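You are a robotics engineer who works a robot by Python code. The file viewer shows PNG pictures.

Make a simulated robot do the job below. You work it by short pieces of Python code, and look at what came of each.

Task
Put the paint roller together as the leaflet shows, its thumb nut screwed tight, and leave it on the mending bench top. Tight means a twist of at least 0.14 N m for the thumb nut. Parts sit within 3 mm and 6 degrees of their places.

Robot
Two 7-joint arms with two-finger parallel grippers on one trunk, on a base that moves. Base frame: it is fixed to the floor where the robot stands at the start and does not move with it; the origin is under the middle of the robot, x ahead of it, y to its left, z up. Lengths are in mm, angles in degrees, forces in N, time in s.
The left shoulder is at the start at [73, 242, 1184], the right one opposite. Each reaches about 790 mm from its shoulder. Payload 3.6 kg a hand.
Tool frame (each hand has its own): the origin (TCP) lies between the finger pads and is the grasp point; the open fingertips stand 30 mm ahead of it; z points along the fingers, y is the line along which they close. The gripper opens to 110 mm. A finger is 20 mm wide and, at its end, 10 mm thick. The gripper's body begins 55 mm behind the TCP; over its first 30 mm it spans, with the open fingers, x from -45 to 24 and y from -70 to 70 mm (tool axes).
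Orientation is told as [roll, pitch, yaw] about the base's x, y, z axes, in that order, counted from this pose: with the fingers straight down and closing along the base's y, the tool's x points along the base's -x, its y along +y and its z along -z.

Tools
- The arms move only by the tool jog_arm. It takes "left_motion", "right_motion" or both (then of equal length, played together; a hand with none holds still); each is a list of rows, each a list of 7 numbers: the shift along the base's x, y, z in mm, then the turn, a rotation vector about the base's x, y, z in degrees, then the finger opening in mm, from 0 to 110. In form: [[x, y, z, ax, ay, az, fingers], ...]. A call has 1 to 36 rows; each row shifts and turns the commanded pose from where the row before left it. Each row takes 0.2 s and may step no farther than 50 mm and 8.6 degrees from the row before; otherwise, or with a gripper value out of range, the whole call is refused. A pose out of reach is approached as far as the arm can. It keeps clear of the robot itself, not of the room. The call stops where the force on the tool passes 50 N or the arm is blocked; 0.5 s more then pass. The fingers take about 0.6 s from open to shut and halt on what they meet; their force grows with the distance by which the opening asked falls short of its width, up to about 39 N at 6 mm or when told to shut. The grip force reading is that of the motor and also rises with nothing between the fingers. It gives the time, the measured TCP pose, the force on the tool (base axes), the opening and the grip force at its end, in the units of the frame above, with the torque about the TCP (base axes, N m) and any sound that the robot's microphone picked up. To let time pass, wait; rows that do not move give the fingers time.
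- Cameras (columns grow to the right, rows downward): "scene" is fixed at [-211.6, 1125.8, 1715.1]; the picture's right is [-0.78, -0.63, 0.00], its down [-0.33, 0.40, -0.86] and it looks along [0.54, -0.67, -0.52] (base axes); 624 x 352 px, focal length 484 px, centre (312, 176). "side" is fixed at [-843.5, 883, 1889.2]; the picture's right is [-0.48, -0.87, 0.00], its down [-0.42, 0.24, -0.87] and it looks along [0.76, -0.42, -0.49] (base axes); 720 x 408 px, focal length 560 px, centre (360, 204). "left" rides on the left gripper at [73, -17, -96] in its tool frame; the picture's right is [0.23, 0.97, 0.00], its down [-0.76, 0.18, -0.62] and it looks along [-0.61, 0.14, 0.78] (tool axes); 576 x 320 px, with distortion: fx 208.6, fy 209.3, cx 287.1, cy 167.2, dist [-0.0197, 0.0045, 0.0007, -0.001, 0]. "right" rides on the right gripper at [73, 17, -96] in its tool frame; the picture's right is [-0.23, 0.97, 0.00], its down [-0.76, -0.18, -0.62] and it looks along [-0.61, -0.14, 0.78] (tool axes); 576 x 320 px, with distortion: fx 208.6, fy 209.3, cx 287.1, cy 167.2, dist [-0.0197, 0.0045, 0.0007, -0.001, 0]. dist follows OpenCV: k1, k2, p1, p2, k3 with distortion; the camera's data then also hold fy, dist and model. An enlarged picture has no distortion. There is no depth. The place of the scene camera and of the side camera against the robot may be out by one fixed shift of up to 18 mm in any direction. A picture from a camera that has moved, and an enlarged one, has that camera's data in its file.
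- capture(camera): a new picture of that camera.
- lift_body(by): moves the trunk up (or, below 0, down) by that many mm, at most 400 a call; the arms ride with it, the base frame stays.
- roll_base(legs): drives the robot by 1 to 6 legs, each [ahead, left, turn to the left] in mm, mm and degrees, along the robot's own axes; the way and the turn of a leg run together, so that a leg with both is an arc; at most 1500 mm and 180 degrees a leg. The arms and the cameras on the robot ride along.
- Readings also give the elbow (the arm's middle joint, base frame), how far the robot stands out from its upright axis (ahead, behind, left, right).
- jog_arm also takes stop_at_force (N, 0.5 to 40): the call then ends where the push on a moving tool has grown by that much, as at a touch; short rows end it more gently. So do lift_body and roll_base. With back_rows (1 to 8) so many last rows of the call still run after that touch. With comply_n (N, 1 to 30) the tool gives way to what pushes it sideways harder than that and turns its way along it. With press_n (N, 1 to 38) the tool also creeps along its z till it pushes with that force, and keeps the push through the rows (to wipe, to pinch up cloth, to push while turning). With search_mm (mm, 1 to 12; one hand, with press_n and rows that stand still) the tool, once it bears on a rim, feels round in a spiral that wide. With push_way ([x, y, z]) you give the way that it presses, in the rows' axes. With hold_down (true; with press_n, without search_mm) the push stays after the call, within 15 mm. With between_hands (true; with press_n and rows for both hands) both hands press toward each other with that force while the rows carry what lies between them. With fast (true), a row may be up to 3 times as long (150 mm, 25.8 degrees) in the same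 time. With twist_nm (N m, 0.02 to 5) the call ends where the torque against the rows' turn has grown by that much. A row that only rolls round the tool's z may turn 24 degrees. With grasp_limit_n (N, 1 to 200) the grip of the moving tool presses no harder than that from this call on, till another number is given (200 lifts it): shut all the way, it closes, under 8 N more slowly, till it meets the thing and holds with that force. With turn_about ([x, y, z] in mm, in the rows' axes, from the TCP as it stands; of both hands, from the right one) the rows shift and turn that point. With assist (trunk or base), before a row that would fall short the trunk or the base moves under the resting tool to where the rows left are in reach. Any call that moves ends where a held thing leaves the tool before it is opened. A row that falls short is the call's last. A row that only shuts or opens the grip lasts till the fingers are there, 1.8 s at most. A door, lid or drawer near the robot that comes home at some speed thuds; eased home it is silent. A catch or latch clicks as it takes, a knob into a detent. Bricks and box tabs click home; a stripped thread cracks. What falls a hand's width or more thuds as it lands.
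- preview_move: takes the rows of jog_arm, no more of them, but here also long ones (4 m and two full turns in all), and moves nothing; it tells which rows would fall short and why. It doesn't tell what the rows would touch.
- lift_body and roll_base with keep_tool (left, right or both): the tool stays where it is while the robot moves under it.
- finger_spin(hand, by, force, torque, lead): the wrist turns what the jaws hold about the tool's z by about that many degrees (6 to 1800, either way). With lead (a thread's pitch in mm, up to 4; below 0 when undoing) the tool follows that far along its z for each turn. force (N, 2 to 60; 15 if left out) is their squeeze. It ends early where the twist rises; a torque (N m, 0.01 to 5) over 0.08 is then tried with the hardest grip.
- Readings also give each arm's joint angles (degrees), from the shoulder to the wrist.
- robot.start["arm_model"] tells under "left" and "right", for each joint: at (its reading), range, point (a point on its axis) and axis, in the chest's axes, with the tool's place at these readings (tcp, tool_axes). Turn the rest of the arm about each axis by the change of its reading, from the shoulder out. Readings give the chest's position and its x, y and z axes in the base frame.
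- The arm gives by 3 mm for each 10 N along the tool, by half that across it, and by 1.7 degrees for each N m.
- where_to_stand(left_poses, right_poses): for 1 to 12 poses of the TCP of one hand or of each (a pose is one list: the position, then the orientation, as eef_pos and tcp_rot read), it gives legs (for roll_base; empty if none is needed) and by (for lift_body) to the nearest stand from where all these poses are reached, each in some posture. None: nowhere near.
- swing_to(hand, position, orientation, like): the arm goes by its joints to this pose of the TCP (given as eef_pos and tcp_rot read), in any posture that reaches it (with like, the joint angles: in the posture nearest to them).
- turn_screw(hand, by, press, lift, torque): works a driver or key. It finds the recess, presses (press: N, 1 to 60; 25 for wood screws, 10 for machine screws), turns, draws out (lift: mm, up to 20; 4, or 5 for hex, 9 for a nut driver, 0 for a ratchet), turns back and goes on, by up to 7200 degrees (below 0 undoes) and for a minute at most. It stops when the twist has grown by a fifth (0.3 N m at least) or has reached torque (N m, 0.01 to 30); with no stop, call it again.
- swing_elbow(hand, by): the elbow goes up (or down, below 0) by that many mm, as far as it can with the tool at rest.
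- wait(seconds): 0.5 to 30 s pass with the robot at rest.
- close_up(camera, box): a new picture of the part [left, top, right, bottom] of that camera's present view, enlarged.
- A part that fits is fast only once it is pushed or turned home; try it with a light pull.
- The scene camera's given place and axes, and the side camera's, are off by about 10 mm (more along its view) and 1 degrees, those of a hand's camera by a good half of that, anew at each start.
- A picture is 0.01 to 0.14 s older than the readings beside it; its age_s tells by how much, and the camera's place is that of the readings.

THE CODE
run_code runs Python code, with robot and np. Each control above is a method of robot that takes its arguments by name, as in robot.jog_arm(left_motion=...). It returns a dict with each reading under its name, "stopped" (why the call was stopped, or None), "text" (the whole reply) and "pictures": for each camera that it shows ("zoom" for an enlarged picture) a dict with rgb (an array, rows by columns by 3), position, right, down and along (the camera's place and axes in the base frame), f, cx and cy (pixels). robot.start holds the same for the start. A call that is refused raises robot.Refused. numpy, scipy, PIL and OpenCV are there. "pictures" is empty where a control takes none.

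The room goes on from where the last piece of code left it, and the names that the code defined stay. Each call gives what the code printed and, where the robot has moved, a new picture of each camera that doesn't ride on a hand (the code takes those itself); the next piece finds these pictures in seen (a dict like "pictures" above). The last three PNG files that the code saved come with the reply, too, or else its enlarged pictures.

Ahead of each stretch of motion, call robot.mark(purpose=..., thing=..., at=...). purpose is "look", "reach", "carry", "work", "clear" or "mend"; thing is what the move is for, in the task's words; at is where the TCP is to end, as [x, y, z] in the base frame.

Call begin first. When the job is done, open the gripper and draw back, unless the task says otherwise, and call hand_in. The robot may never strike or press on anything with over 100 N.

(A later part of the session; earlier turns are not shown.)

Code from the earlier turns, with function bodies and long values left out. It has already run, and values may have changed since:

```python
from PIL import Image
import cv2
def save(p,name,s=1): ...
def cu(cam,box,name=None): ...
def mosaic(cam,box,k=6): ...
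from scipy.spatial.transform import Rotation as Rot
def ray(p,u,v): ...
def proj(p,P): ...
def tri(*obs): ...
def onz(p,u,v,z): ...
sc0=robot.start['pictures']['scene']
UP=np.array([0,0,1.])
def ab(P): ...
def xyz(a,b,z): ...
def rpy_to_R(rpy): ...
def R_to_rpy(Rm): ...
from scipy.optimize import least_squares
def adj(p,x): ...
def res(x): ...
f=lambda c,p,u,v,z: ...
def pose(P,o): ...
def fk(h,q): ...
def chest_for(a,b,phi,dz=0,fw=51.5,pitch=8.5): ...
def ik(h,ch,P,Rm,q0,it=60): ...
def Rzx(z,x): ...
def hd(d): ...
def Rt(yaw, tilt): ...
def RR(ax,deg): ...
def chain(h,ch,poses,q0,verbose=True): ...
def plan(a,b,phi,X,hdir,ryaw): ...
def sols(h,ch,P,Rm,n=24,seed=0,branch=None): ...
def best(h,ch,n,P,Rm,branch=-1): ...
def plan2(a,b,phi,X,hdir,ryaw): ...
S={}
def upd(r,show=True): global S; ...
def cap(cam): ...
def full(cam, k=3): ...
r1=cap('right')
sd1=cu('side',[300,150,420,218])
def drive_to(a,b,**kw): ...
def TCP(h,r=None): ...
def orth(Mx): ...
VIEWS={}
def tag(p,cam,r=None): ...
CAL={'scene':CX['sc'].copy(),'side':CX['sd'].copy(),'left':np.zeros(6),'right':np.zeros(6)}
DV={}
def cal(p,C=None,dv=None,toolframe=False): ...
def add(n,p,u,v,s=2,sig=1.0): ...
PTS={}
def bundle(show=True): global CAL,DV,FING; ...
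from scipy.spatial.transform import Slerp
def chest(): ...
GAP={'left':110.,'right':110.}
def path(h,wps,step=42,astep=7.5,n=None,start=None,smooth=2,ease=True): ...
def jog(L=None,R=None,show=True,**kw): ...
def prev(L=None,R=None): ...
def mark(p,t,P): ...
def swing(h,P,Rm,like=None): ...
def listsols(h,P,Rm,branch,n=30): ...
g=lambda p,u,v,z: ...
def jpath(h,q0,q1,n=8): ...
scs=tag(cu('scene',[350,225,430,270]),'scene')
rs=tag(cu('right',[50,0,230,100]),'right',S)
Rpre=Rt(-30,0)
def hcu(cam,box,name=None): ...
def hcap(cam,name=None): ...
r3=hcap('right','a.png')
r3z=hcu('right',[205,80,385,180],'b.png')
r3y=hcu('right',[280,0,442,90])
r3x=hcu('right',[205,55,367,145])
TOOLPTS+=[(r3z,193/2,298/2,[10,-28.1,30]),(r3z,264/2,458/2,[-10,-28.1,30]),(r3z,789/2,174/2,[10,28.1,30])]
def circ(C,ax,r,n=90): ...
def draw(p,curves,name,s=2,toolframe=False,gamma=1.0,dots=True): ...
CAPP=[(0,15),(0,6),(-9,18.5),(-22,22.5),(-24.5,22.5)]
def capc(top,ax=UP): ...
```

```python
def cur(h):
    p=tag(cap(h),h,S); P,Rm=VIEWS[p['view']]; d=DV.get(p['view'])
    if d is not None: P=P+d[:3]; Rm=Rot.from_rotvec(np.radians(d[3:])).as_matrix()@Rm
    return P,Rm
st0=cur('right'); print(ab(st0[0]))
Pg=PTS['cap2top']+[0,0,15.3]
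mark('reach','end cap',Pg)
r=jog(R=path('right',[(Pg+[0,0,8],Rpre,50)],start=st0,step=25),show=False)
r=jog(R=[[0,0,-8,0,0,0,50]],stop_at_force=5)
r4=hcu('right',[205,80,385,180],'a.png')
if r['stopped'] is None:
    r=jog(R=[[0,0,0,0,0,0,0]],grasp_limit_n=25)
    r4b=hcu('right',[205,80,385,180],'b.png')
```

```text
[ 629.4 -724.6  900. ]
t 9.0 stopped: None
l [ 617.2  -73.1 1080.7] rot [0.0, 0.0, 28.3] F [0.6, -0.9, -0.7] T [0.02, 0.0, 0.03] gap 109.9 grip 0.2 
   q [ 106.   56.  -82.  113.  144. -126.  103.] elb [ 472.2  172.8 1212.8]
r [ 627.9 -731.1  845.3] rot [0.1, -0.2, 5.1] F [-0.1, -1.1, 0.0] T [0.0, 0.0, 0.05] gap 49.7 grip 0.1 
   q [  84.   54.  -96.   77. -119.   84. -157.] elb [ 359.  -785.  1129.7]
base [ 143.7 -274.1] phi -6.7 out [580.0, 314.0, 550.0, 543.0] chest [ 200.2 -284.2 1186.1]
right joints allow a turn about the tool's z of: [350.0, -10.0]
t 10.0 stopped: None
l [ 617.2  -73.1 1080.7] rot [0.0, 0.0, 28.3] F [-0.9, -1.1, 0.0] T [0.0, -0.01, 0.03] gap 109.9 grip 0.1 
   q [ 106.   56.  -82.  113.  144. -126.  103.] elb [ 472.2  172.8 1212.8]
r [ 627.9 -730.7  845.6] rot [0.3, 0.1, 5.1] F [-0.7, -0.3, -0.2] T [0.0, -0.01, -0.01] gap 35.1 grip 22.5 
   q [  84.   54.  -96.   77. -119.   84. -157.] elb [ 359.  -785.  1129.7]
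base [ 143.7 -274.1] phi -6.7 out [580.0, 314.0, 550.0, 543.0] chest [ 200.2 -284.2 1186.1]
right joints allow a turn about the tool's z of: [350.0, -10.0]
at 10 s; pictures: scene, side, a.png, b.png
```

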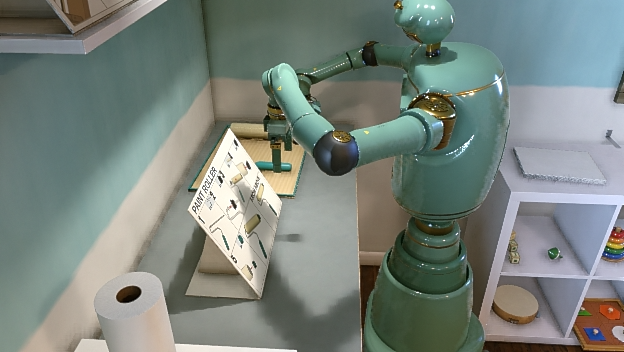

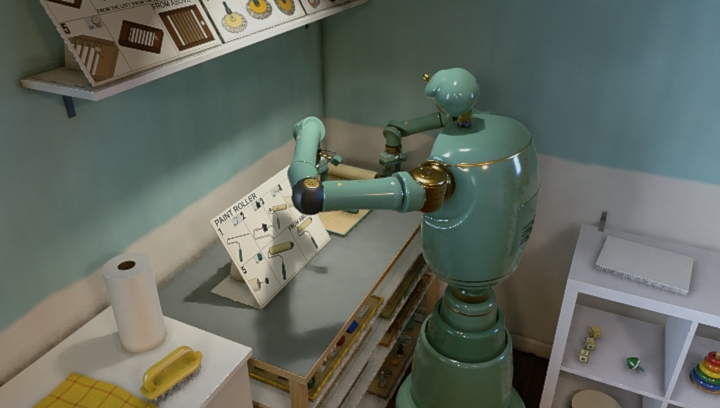

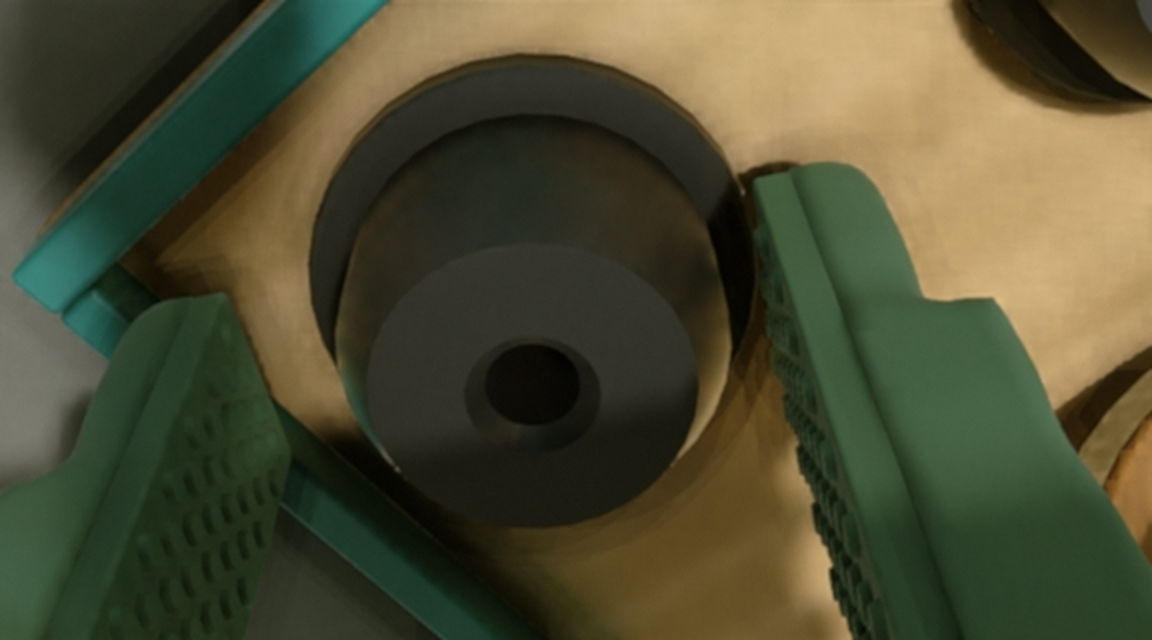

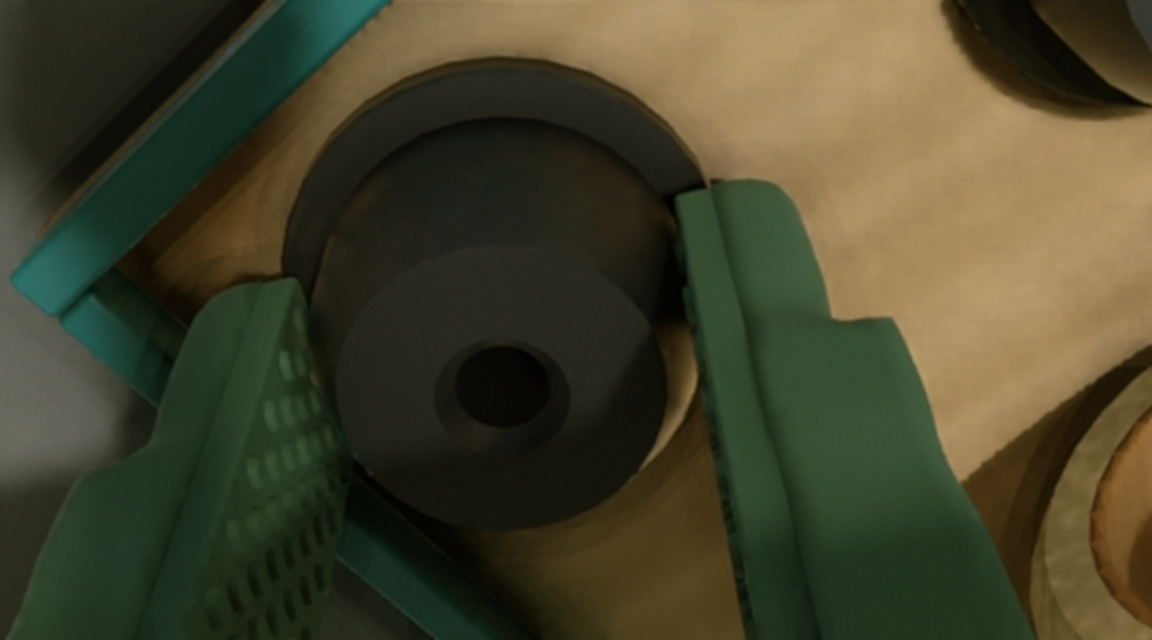

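```python
def tool_onz(p,u,v,z):
    o,d=ray(cal(p,toolframe=True),u,v); return o+d*(z-o[2])/d[2]
capR=tool_onz(r4b,502/2,398/2,14.8); print('cap top in right tool',capR)
draw(r4b,capc(capR,[0,0,-1]),'a.png',toolframe=True,gamma=0.6)
ch=chest()
for H,dirn,roll in (((560,-350,990),80,45),((560,-350,990),70,0),((560,-350,990),70,90),((580,-380,990),70,45)):
    u=hd(dirn); back=-hd(dirn-90)
    Rr=Rzx(u,np.cos(np.radians(roll))*back-np.sin(np.radians(roll))*UP); Rl=Rzx(-u,np.cos(np.radians(roll-90))*back-np.sin(np.radians(roll-90))*UP)
    print(H,dirn,roll)
    Hh=xyz(*H); Rm=Slerp([0,1],Rot.from_matrix([Rpre,Rr]))([.33,.66]).as_matrix()
    chain('right',ch,[('up',xyz(625,-715,900),Rpre),('1',xyz(610,-610,940),Rm[0]),('2',xyz(585,-490,975),Rm[1]),('hand',Hh-30*u,Rr)],S['right_joint angles'])
    chain('left',ch,[('pre',Hh+70*u,Rl),('hand',Hh+25*u,Rl),('put',xyz(520,-430,850),Rt(-30,0)),('handle',xyz(742,-433,835),Rt(-2,35))],S['left_joint angles'])
```

```text
cap top in right tool [ 0.87  0.15 14.8 ]
(560, -350, 990) 80 45
r up       True 0 [  91.   57.  -96.   85. -121.   92. -156.] elbow [ 354. -793. 1154.]
r 1        True 0 [  80.   67.  -82.  106. -102.   65. -158.] elbow [ 298. -818. 1141.]
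r 2        False 1 [  46.   62.  -49.  117.  -90.   48. -171.] elbow [ 277. -802. 1062.]
r hand     False 3 [   7.   27.  -11.  117. -102.   62. -171.] elbow [ 215. -739.  954.]
l pre      True 0 [ 44.  44. -55. 106. 155. -51.  61.] elbow [425. 133. 998.]
l hand     True 0 [ 48.  39. -61. 106. 150. -44.  61.] elbow [444. 107. 993.]
l put      True 0 [  93.  -10. -111.   82.  111.  -82.   93.] elbow [ 537. -161. 1145.]
l handle   True 0 [  87.  -17. -118.   46.   78.  -66.  106.] elbow [ 515. -193. 1111.]
(560, -350, 990) 70 0
r up       True 0 [  91.   57.  -96.   85. -121.   92. -156.] elbow [ 354. -793. 1154.]
r 1        True 0 [  80.   65.  -80.  102.  -99.   72. -149.] elbow [ 309. -813. 1137.]
r 2        True 0 [  64.   65.  -70.  116.  -78.   41. -147.] elbow [ 292. -812. 1103.]
r hand     True 0 [  30.   46.  -46.  119.  -65.   29. -171.] elbow [ 268. -748.  975.]
l pre      True 0 [ 51.  39. -58.  95. 163. -68. 110.] elbow [ 453.  107. 1003.]
l hand     True 0 [ 55.  36. -66.  97. 162. -58. 105.] elbow [ 469.   90. 1008.]
l put      True 0 [  93.  -10. -112.   82.  111.  -81.   93.] elbow [ 537. -161. 1146.]
l handle   True 0 [  87.  -17. -119.   46.   79.  -66.  106.] elbow [ 515. -193. 1111.]
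(560, -350, 990) 70 90
r up       True 0 [  91.   57.  -96.   85. -121.   92. -156.] elbow [ 354. -793. 1154.]
r 1        True 0 [  81.   70.  -86.  115. -120.   58. -150.] elbow [ 285. -823. 1146.]
r 2        True 0 [  70.   70.  -84.  127. -126.   19. -151.] elbow [ 276. -821. 1121.]
r hand     True 0 [  74.   55. -101.  119. -132.  -23. -156.] elbow [ 343. -786. 1095.]
l pre      True 0 [ 45.  35. -48.  95. 156. -73.  27.] elbow [439.  94. 979.]
l hand     True 0 [ 46.  31. -53.  97. 151. -66.  26.] elbow [448.  74. 974.]
l put      True 0 [  90.   -8. -108.   82.  109.  -86.   95.] elbow [ 537. -155. 1129.]
l handle   True 0 [  85.  -16. -113.   46.   74.  -69.  105.] elbow [ 515. -189. 1102.]
(580, -380, 990) 70 45
r up       True 0 [  91.   57.  -96.   85. -121.   92. -156.] elbow [ 354. -793. 1154.]
r 1        True 0 [  80.   68.  -82.  109. -107.   63. -151.] elbow [ 294. -819. 1142.]
r 2        True 0 [  66.   68.  -76.  122.  -91.   29. -159.] elbow [ 282. -818. 1113.]
r hand     False 3 [   5.   42.  -15.  121.  -98.   39. -171.] elbow [ 211. -783. 1004.]
l pre      True 0 [ 52.  32. -56.  88. 160. -70.  68.] elbow [467.  72. 994.]
l hand     True 0 [ 54.  28. -61.  89. 157. -62.  65.] elbow [477.  52. 994.]
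l put      True 0 [  93.  -10. -112.   82.  111.  -81.   93.] elbow [ 537. -161. 1146.]
l handle   True 0 [  87.  -17. -119.   46.   79.  -66.  106.] elbow [ 515. -193. 1112.]
at 10 s; pictures: a.png
```

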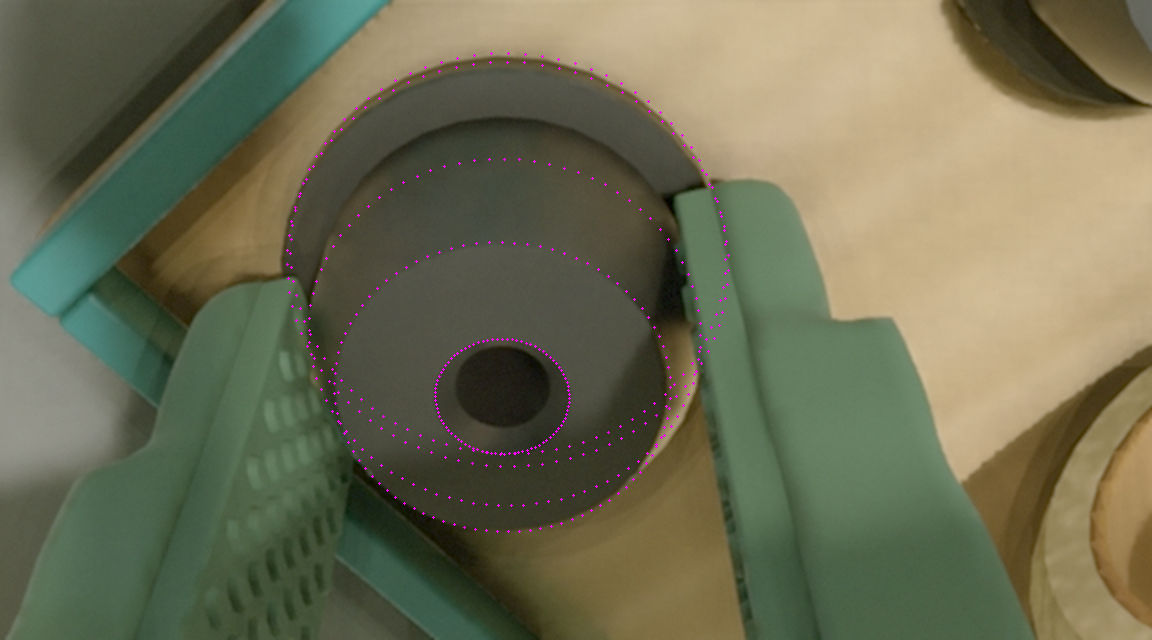

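```python
def hand_R(dirn,roll,lroll):
    u=hd(dirn); back=-hd(dirn-90); xx=lambda r: np.cos(np.radians(r))*back-np.sin(np.radians(r))*UP
    return u,Rzx(u,xx(roll)),Rzx(-u,xx(lroll))
for H,dirn,roll,lroll in (((640,-350,990),85,-45,45),((640,-350,990),85,-90,0),((640,-350,990),85,0,-90),((640,-350,990),85,-20,-110)):
    u,Rr,Rl=hand_R(dirn,roll,lroll)
    print(H,dirn,roll)
    Hh=xyz(*H); Rm=Slerp([0,1],Rot.from_matrix([Rpre,Rr]))([.28,.62]).as_matrix()
    chain('right',ch,[('up',xyz(632,-722,900),Rpre),('1',xyz(665,-610,940),Rm[0]),('2',xyz(665,-490,975),Rm[1]),('hand',Hh-35*u,Rr)],S['right_joint angles'])
    chain('left',ch,[('pre',Hh+70*u,Rl),('hand',Hh+25*u,Rl),('put',xyz(520,-430,850),Rt(-30,0)),('handle',xyz(742,-433,835),Rt(-2,35))],S['left_joint angles'])
```

```text
(640, -350, 990) 85 -45
r up       True 0 [  91.   56.  -96.   82. -120.   92. -158.] elbow [ 358. -790. 1154.]
r 1        True 0 [  87.   48.  -85.   75. -100.   93. -157.] elbow [ 390. -764. 1141.]
r 2        True 0 [  74.   44.  -69.   79.  -78.   81. -148.] elbow [ 393. -748. 1091.]
r hand     True 0 [  51.   35.  -54.   88.  -55.   62. -149.] elbow [ 364. -709.  998.]
l pre      True 0 [ 40.  31. -37.  92. 143. -66. -15.] elbow [429.  77. 959.]
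l hand     True 0 [ 42.  26. -40.  91. 137. -61. -14.] elbow [439.  49. 954.]
l put      True 0 [ 81.  -7. -98.  82. 104. -98.  98.] elbow [ 530. -145. 1089.]
l handle   True 0 [  79.  -14. -101.   46.   65.  -75.  103.] elbow [ 511. -182. 1080.]
(640, -350, 990) 85 -90
r up       True 0 [  91.   56.  -96.   82. -120.   92. -158.] elbow [ 358. -790. 1154.]
r 1        True 0 [  89.   43.  -88.   66. -101.  103. -154.] elbow [ 412. -745. 1145.]
r 2        True 0 [  77.   38.  -71.   69.  -79.   96. -130.] elbow [ 416. -726. 1095.]
r hand     True 0 [  51.   35.  -53.   88.  -55.   62. -104.] elbow [ 364. -709.  997.]
l pre      True 0 [ 43.  34. -43.  92. 148. -61.  25.] elbow [437.  90. 974.]
l hand     True 0 [ 46.  29. -47.  91. 143. -56.  26.] elbow [449.  63. 970.]
l put      True 0 [  88.   -8. -105.   82.  107.  -89.   95.] elbow [ 536. -152. 1119.]
l handle   True 0 [  83.  -15. -110.   46.   72.  -71.  105.] elbow [ 514. -187. 1096.]
(640, -350, 990) 85 0
r up       True 0 [  91.   56.  -96.   82. -120.   92. -158.] elbow [ 358. -790. 1154.]
r 1        True 0 [  85.   52.  -83.   83. -101.   83. -160.] elbow [ 371. -779. 1138.]
r 2        True 0 [  71.   48.  -68.   88.  -78.   67. -167.] elbow [ 372. -764. 1088.]
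r hand     False 2 [  37.   21.  -25.   89.  -90.   80. -171.] elbow [ 342. -644.  936.]
l pre      True 0 [ 54.  40. -60.  92. 163. -53. 102.] elbow [ 458.  112. 1014.]
l hand     True 0 [ 58.  36. -66.  91. 162. -46.  98.] elbow [ 476.   88. 1016.]
l put      True 0 [ 101.  -14. -121.   82.  117.  -70.   88.] elbow [ 532. -179. 1184.]
l handle   True 0 [  92.  -20. -131.   45.   89.  -59.  107.] elbow [ 512. -207. 1131.]
(640, -350, 990) 85 -20
r up       True 0 [  91.   56.  -96.   82. -120.   92. -158.] elbow [ 358. -790. 1154.]
r 1        True 0 [  86.   51.  -84.   80. -100.   88. -159.] elbow [ 379. -773. 1139.]
r 2        True 0 [  72.   46.  -69.   84.  -78.   73. -158.] elbow [ 381. -757. 1090.]
r hand     True 0 [  47.   33.  -47.   88.  -63.   65. -171.] elbow [ 359. -698.  982.]
l pre      True 0 [ 54.  40. -60.  92. 163. -53. 122.] elbow [ 458.  112. 1014.]
l hand     True 0 [ 58.  36. -66.  91. 162. -46. 119.] elbow [ 476.   88. 1016.]
l put      True 0 [  96.  -11. -114.   82.  113.  -78.   92.] elbow [ 536. -166. 1157.]
l handle   True 0 [  88.  -18. -122.   45.   82.  -64.  106.] elbow [ 514. -197. 1117.]
at 10 s; pictures: none, as the robot has not moved
```

```python
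u,Rr,Rl=hand_R(88,-90,0); Hh=xyz(615,-365,1010)   # Hh: centre of the flange's outer face
PR=Hh-Rr@(capR+[0,0,24]); PL=Hh+u*(22+40)
Rm=Slerp([0,1],Rot.from_matrix([Rpre,Rr]))([.28,.62]).as_matrix()
wR=[(xyz(631,-728,895),Rpre),(xyz(655,-620,945),Rm[0]),(xyz(650,-505,990),Rm[1]),(PR,Rr)]
GAP['right']=0
rowsR=path('right',wR); rowsL=path('left',[(PL,Rl,62)],n=len(rowsR))
print(len(rowsR)); prev(L=rowsL,R=rowsR)
chain('right',ch,[(str(i),)+w for i,w in enumerate(wR)],S['right_joint angles'])
mark('carry','end cap',PR)
r=jog(L=rowsL,R=rowsR)
l5=hcap('left','a.png'); l5z=hcu('left',[205,60,385,160],'b.png'); r5=hcap('right','c.png')
```

```text
17
every row is in reach
r 0        True 0 [  90.   56.  -96.   81. -120.   92. -158.] elbow [ 356. -790. 1152.]
r 1        True 0 [  90.   45.  -89.   68. -101.  105. -155.] elbow [ 404. -753. 1149.]
r 2        True 0 [  79.   42.  -73.   72.  -78.   99. -131.] elbow [ 407. -740. 1106.]
r 3        True 0 [  52.   41.  -55.   93.  -52.   64. -105.] elbow [ 354. -734. 1014.]
t 15.1 stopped: None
l [ 615.4 -303.8 1011.6] rot [-90.0, -0.1, 32.8] F [-0.9, -0.1, 1.4] T [-0.01, 0.01, 0.01] gap 61.9 grip 0.1 
   q [ 42.  35. -44. 103. 137. -49.  31.] elb [426.1  93.3 971.6]
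r [ 614.4 -404.  1010.2] rot [-27.8, 89.4, -84.7] F [0.5, -0.3, -0.9] T [-0.02, 0.03, -0.02] gap 35.0 grip 22.6 
   q [  53.   41.  -55.   92.  -52.   64. -104.] elb [ 355.6 -732.1 1016. ]
base [ 143.7 -274.1] phi -6.7 out [548.0, 314.0, 482.0, 506.0] chest [ 200.  -284.1 1186.1]
left joints allow a turn about the tool's z of: [230.0, -160.0]
right joints allow a turn about the tool's z of: [340.0, -70.0]
at 15 s; pictures: scene, side, a.png, b.png, c.png
```

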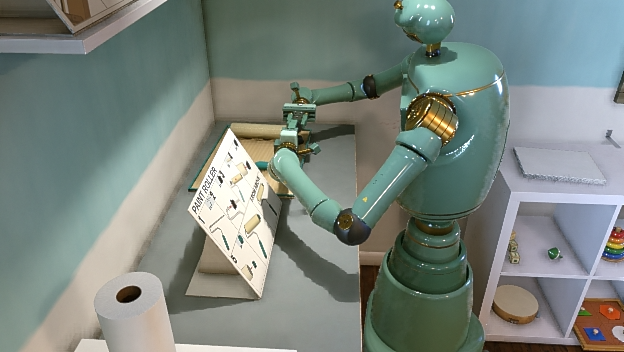

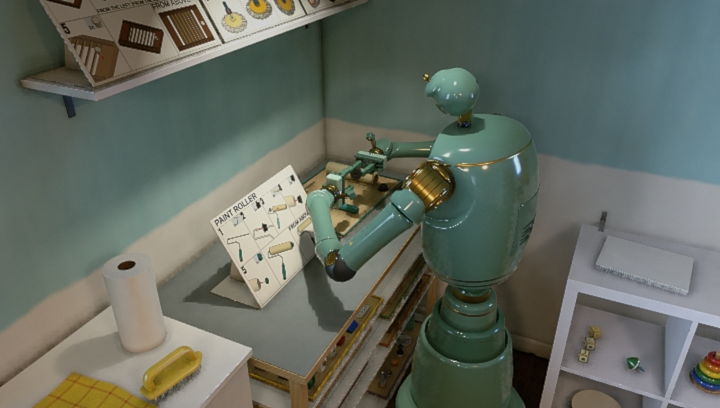

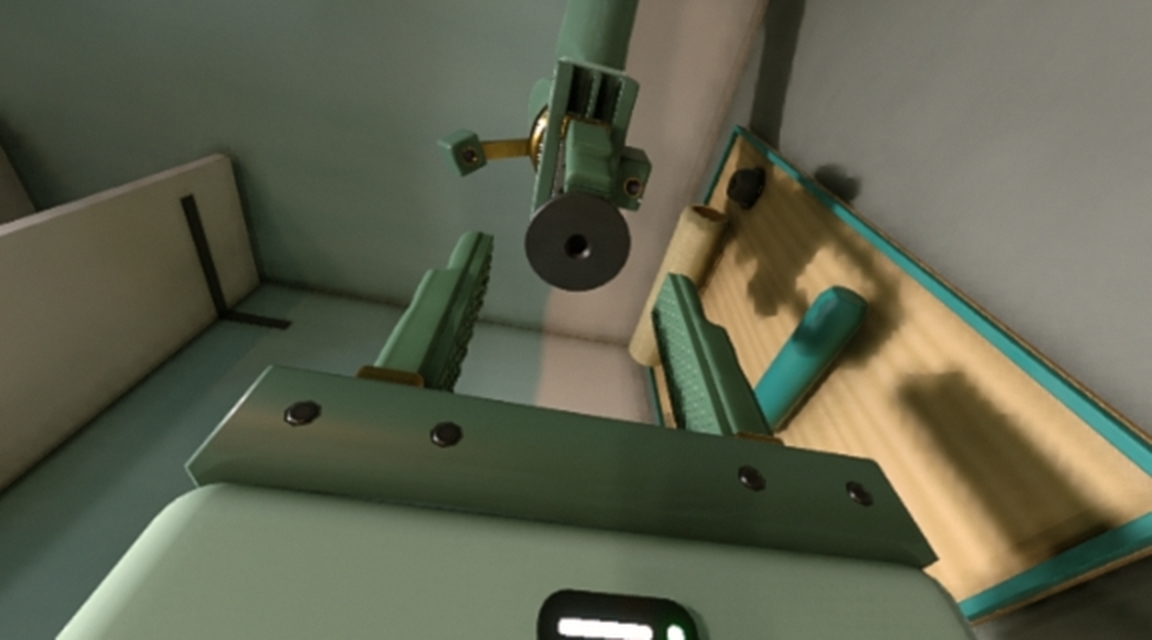

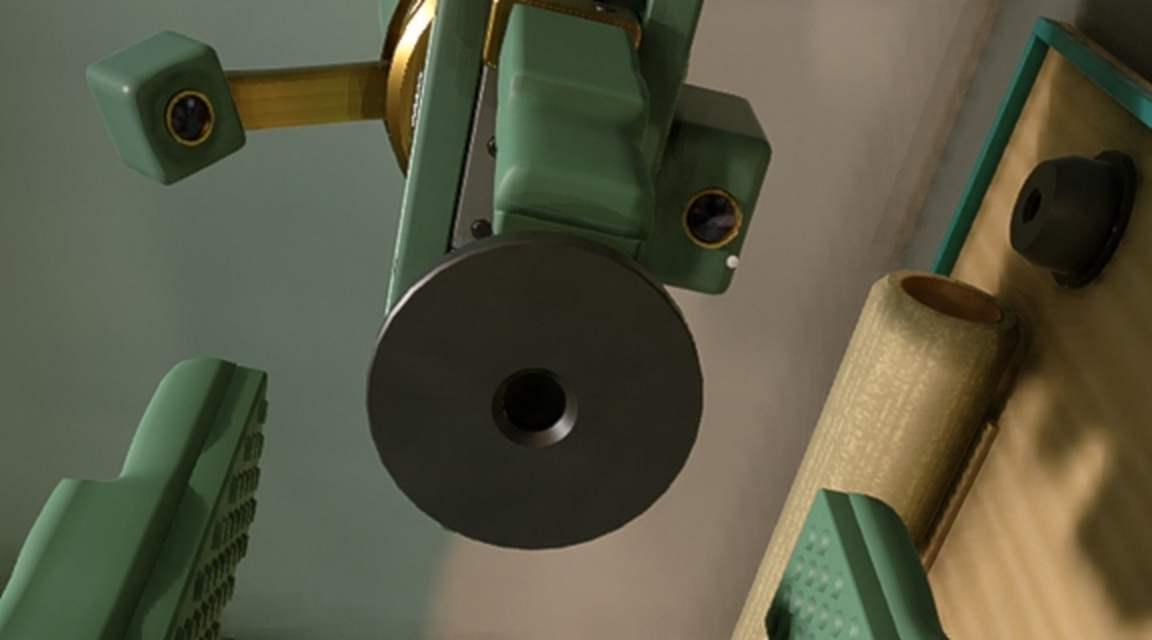

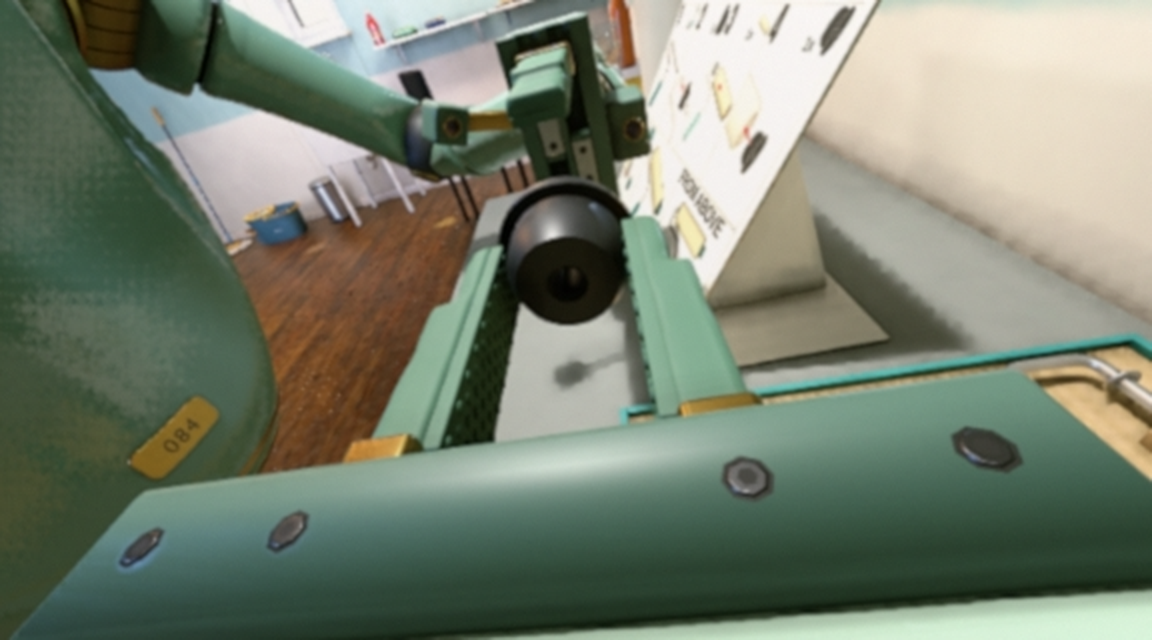

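```python
def fitcirc(items,C0,ax,toolframe=False,fit_axis=False):
    """items: (pic, axial offset, radius, [(u,v) in 2x px]); a radius of 0 is a centre point"""
    ax=np.array(ax,float)
    e1=np.cross(ax,[0.3,0.5,0.81]); e1/=np.linalg.norm(e1); e2=np.cross(ax,e1)
    def res(x):
        a_=ax+(x[3]*e1+x[4]*e2 if fit_axis else 0); a_=a_/np.linalg.norm(a_); r=[]
        for p,off,rad,pts in items:
            q=cal(p,toolframe=toolframe); C=x[:3]+off*a_
            if rad==0: r+=list(proj(q,C)-np.array(pts[0])/2); continue
            cv=proj(q,circ(C,a_,rad,361)); a0=cv[:-1]; dd=cv[1:]-a0
            for pt in pts:
                w=np.array(pt)/2-a0; t=np.clip((w*dd).sum(1)/(dd*dd).sum(1),0,1); e=w-t[:,None]*dd; k=np.argmin((e*e).sum(1))
                r.append(np.sign(dd[k,0]*w[k,1]-dd[k,1]*w[k,0])*np.linalg.norm(e[k]))
        return np.array(r)
    s=least_squares(res,np.r_[C0,[0,0]] if fit_axis else np.array(C0,float),diff_step=None)
    a_=ax+(s.x[3]*e1+s.x[4]*e2 if fit_axis else 0)
    return s.x[:3],a_/np.linalg.norm(a_),np.round(s.fun,1)
Pl,Rl_=cur('left'); Pr,Rr_=cur('right')
print('by kinematics',Rl_.T@(Pr+Rr_@(capR+[0,0,24])-Pl))
fl,_,e=fitcirc([(l5z,0,22.5,[(367,385),(703,392),(537,549),(420,510),(655,505)]),(l5z,0,0,[(534,407)])],[0,0,62],[0,0,1],toolframe=True); print(fl,e)
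draw(l5z,[circ(fl,[0,0,1],22.5),circ(fl,[0,0,1],6),circ(fl+[0,0,2.5],[0,0,1],22.5)],'a.png',toolframe=True)
r5z=hcu('right',[205,80,385,180]); draw(r5z,capc(capR,[0,0,-1]),'b.png',toolframe=True,gamma=0.7)
add('trayF',l5z,1039,17); add('cap1top',l5z,1031,207)
TOOLPTS+=[(l5z,266/2,371/2,[10,-31,30]),(l5z,820/2,490/2,[10,31,30]),(l5z,766/2,634/2,[-10,31,30])]
l5s=hcu('left',[290,90,470,190],'c.png')
```

```text
by kinematics [-3.69 -0.28 60.15]
[-1.73  0.57 57.83] [ 0.3  0.1  0.5 -0.5 -0.5  0.2  0.3]
at 15 s; pictures: a.png, b.png, c.png
```

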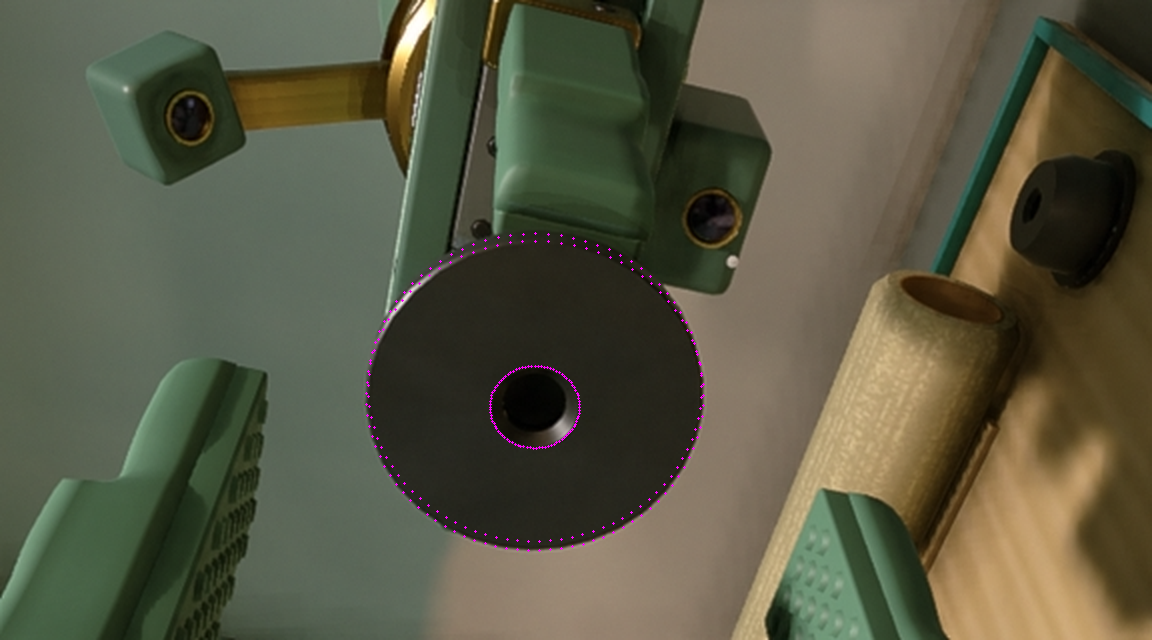

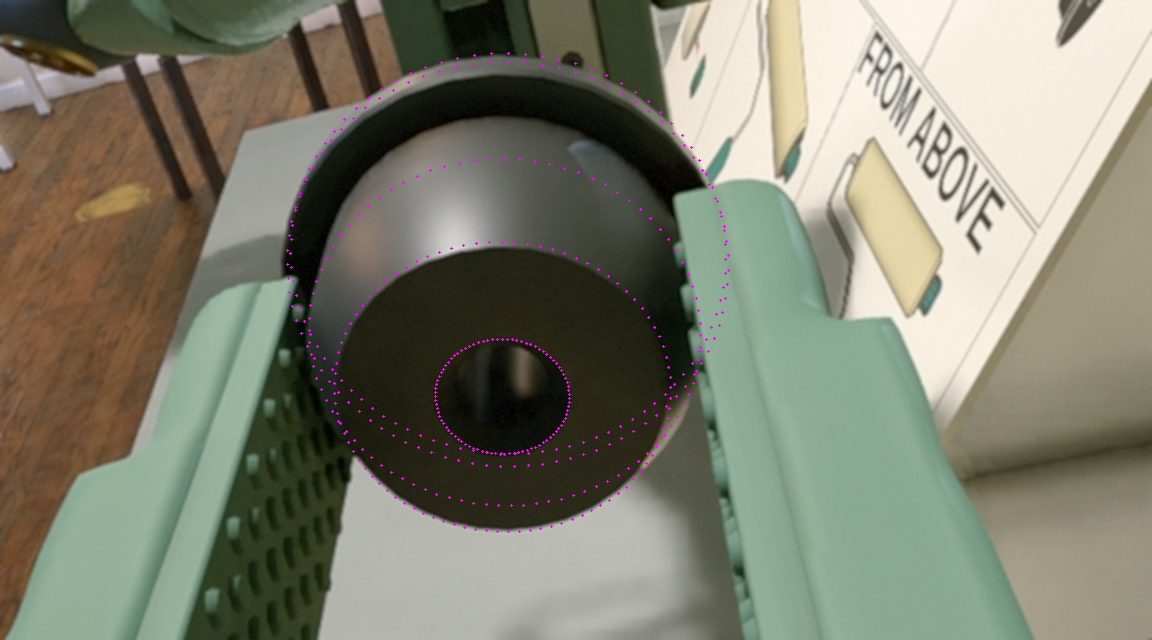

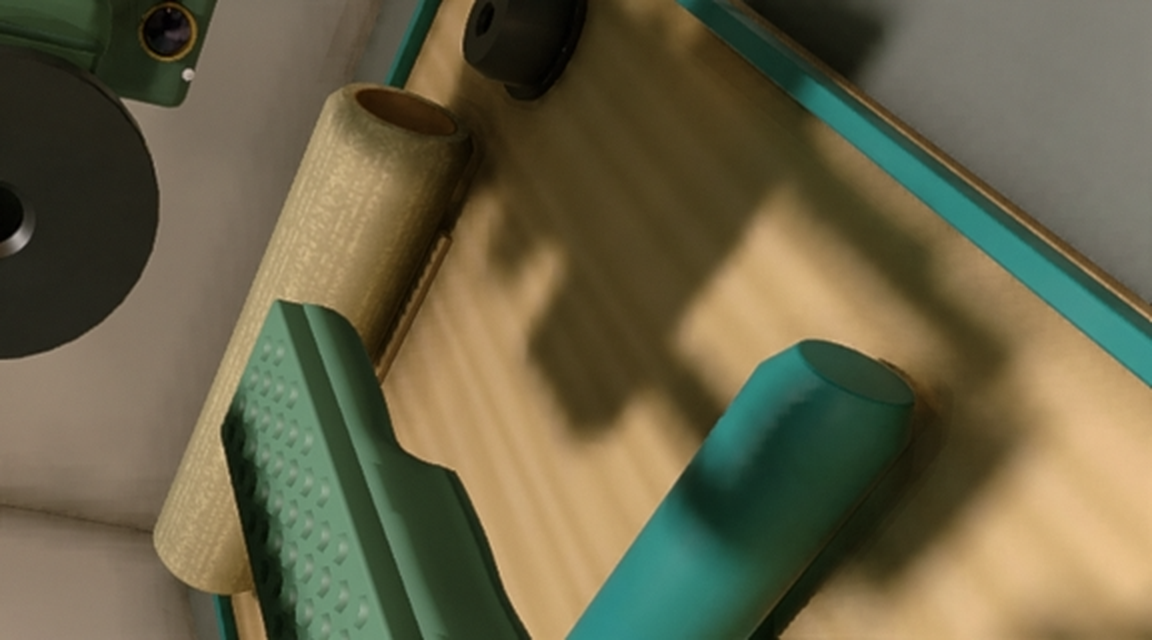

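```python
add('hend',l5s,856,371,sig=1.5)
d=Rl_@np.array([-2.5,0.3,38.5]); mark('reach','end cap',Pl+d)
r=jog(L=[[*map(float,d*0.6),0,0,0,58],[*map(float,d*0.4),0,0,0,55]],show=False)
r=jog(L=[[0,0,0,0,0,0,0]],grasp_limit_n=22)
l6=hcu('left',[205,90,385,190],'a.png')
```

```text
t 17.0 stopped: None
l [ 615.4 -342.9 1009.7] rot [-90.2, 0.1, 32.9] F [-0.4, -0.7, 3.3] T [-0.03, -0.07, 0.03] gap 44.0 grip 19.2 
   q [ 44.  30. -48. 101. 132. -46.  32.] elb [440.5  67.5 963.8]
r [ 614.4 -404.2 1009.7] rot [-21.4, 89.2, -78.3] F [0.5, 0.3, -2.4] T [-0.09, -0.05, -0.08] gap 35.0 grip 22.4 
   q [  53.   41.  -55.   92.  -52.   64. -104.] elb [ 355.6 -732.1 1016. ]
base [ 143.7 -274.1] phi -6.7 out [548.0, 314.0, 453.0, 506.0] chest [ 200.1 -284.2 1186.1]
left joints allow a turn about the tool's z of: [230.0, -170.0]
at 17 s; pictures: scene, side, a.png
```

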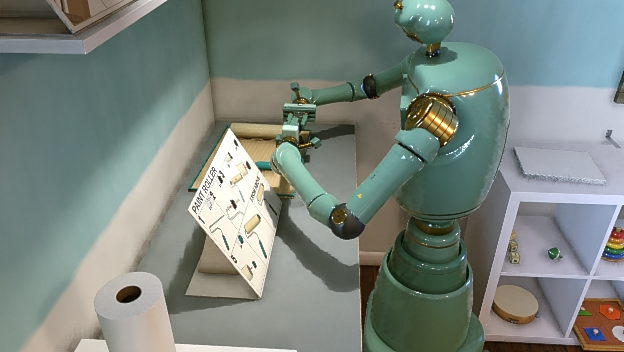

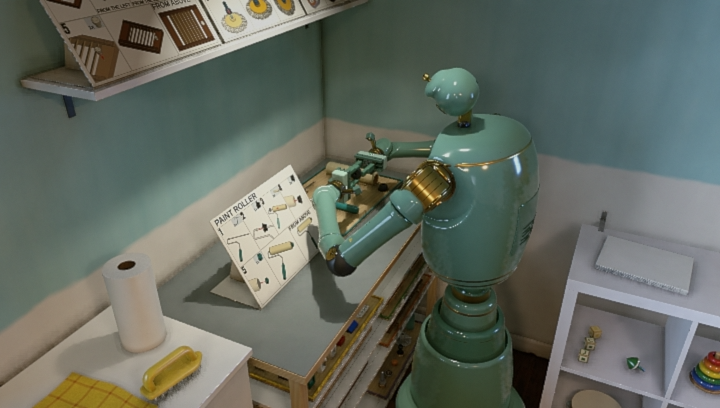

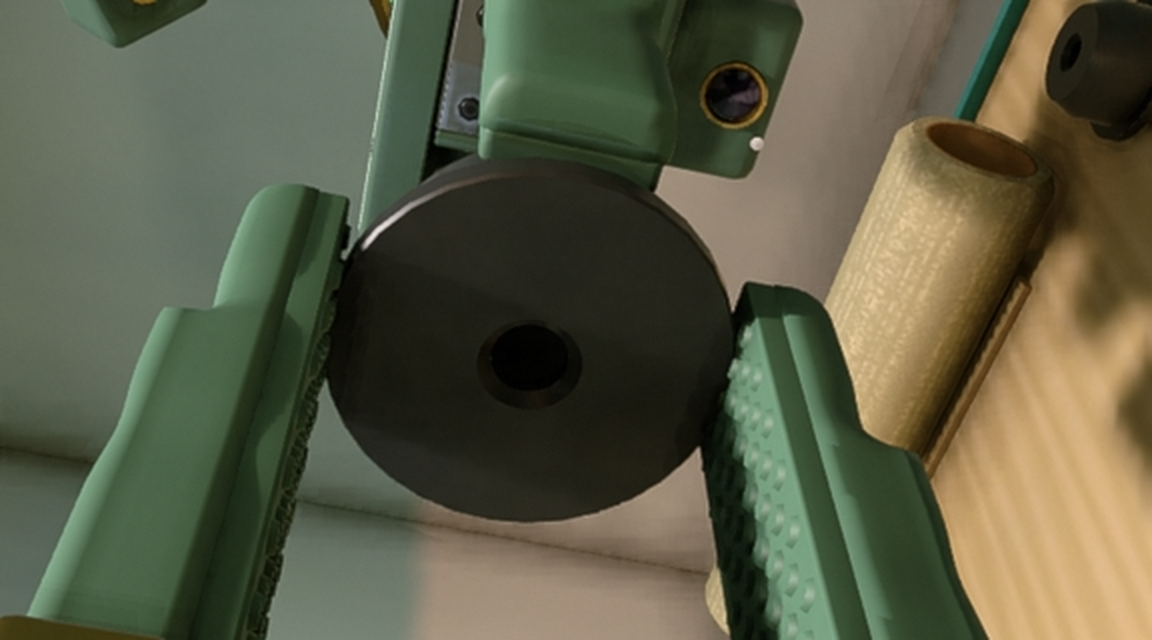

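```python
bundle(False); print(CAL, ab(PTS['cap1top']), ab(PTS['hend']), ab(PTS['trayF']))
T1=42
Rc1=Rt(0,T1); c1=PTS['cap1top']
corner=np.array([c1[0],c1[1],c1[2]-19.3])      # lower fingertip corner on the cap's axis
Pc1=corner-Rc1@[10,0,30]; Pc1pre=Pc1-Rc1@[0,0,55]+[0,0,10]
print(ab(Pc1),ab(Pc1pre))
listsols('right',Pc1pre,Rc1,-1,n=24)
Pr,Rr_=TCP('right'); qa,ok,el=ik('right',chest(),Pr-40*u,Rr_,S['right_joint angles']); print(qa,ab(el))
q1,ok,el=ik('right',chest(),Pc1pre,Rc1,[15,35,-10,115,45,-95,40]); print(q1,ok,ab(el))
jpath('right',qa,q1)
```

```text
{'scene': array([ -8.92,  -4.63, -24.13,   0.21,   0.25,  -0.04]), 'side': array([ -4.63,  10.91, -13.66,   0.02,   0.02,   0.26]), 'left': array([ 4.44, -0.02, -8.07,  0.6 ,  0.05,  0.4 ]), 'right': array([-11.42,   0.45,   8.83,   0.66,   0.21,  -0.03])} [ 637.1 -657.1  830.8] [ 639.6 -429.4  822.8] [ 591.8 -763.3  814. ]
[ 624.4 -657.1  840.5] [ 587.6 -657.1  891.3]
20 [  14.    1.   20.  124.   52. -109.   14.] [ 244. -546.  875.]
20 [  9.  22.   7. 124.  56. -98.  31.] [ 205. -651.  896.]
20 [  8.  26.   5. 124.  56. -96.  33.] [ 202. -665.  903.]
1 [  26.  -22.   38.  124.   41. -116.   -9.] [ 313. -441.  908.]
20 [  8.  35.  -1. 124.  56. -89.  40.] [ 195. -708.  928.]
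20 [ 13.  56. -18. 124.  53. -75.  55.] [ 201. -782. 1003.]
20 [ 14.  57. -19. 124.  53. -73.  56.] [ 203. -787. 1010.]
20 [ 21.  65. -31. 124.  51. -67.  63.] [ 214. -808. 1047.]
20 [ 23.  66. -34. 124.  50. -66.  65.] [ 216. -811. 1054.]
20 [ 49.  74. -65. 124.  46. -59.  75.] [ 237. -826. 1105.]
20 [ 57.  75. -75. 124.  44. -57.  78.] [ 243. -828. 1117.]
20 [ 59.  75. -77. 124.  44. -57.  78.] [ 244. -828. 1118.]
20 [ 71.  75. -91. 124.  42. -55.  82.] [ 251. -830. 1134.]
20 [  81.   75. -102.  124.   41.  -53.   85.] [ 258. -830. 1145.]
20 [  86.   74. -108.  124.   40.  -53.   86.] [ 261. -830. 1151.]
20 [  96.   73. -119.  124.   38.  -51.   90.] [ 268. -829. 1164.]
[  52.33   45.05  -53.57   90.92  -51.07   69.89 -107.93] [ 341.8 -750.1 1024.5]
[  7.85  36.4   -1.83 123.58  55.71 -88.36  40.87] True [ 194.9 -712.7  931.5]
0.0 tcp [ 613. -444. 1010.] wrist [ 607. -634. 1012.] elbow [ 342. -750. 1024.]
0.12 tcp [ 650. -448. 1044.] wrist [ 593. -626. 1012.] elbow [ 330. -746. 1008.]
0.25 tcp [ 685. -474. 1066.] wrist [ 578. -622. 1013.] elbow [ 315. -741.  992.]
0.38 tcp [ 710. -514. 1068.] wrist [ 562. -622. 1015.] elbow [ 299. -736.  978.]
0.5 tcp [ 720. -559. 1048.] wrist [ 545. -625. 1018.] elbow [ 281. -732.  965.]
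0.62 tcp [ 713. -599. 1011.] wrist [ 526. -630. 1021.] elbow [ 262. -727.  954.]
0.75 tcp [ 687. -628.  967.] wrist [ 506. -638. 1024.] elbow [ 241. -722.  944.]
0.88 tcp [ 643. -646.  925.] wrist [ 484. -647. 1028.] elbow [ 218. -718.  937.]
1.0 tcp [ 588. -657.  891.] wrist [ 460. -657. 1032.] elbow [ 195. -713.  932.]
at 17 s; pictures: none, as the robot has not moved
```

```python
mark('clear','end cap',Pr-40*u)
GAP['right']=35
r=jog(R=[[0,0,0,0,0,0,54],[*map(float,-15*u),0,0,0,54],[*map(float,-25*u),0,0,0,54]],show=False); print(r['stopped'],r['left_finger_gap'],r['left_contact_force'])
mark('reach','end cap',Pc1)
r=swing('right',Pc1pre,Rc1,q1)
l7=hcu('left',[205,90,385,190],'a.png'); r7=hcap('right','b.png'); r7z=hcu('right',[205,60,385,160],'c.png')
```

```text
None 43.8 [0.0, 0.3, -0.3]
t 22.1 stopped: None
l [ 616.9 -342.6 1009.9] rot [-90.2, 0.1, 32.9] F [0.3, 0.5, -0.1] T [-0.02, -0.01, -0.01] gap 43.8 grip 22.9 
   q [ 44.  30. -48. 100. 132. -46.  32.] elb [440.5  65.6 968.3]
r [ 587.9 -655.8  892.5] rot [0.2, -42.1, 35.0] F [0.6, 0.0, -0.5] T [-0.02, 0.03, -0.01] gap 54.1 grip 0.0 
   q [  8.  38.  -3. 123.  56. -86.  42.] elb [ 191.7 -722.2  938.9]
base [ 143.7 -274.1] phi -6.7 out [515.0, 314.0, 453.0, 510.0] chest [ 199.8 -284.2 1186.6]
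at 23 s; pictures: scene, side, a.png, b.png, c.png
```

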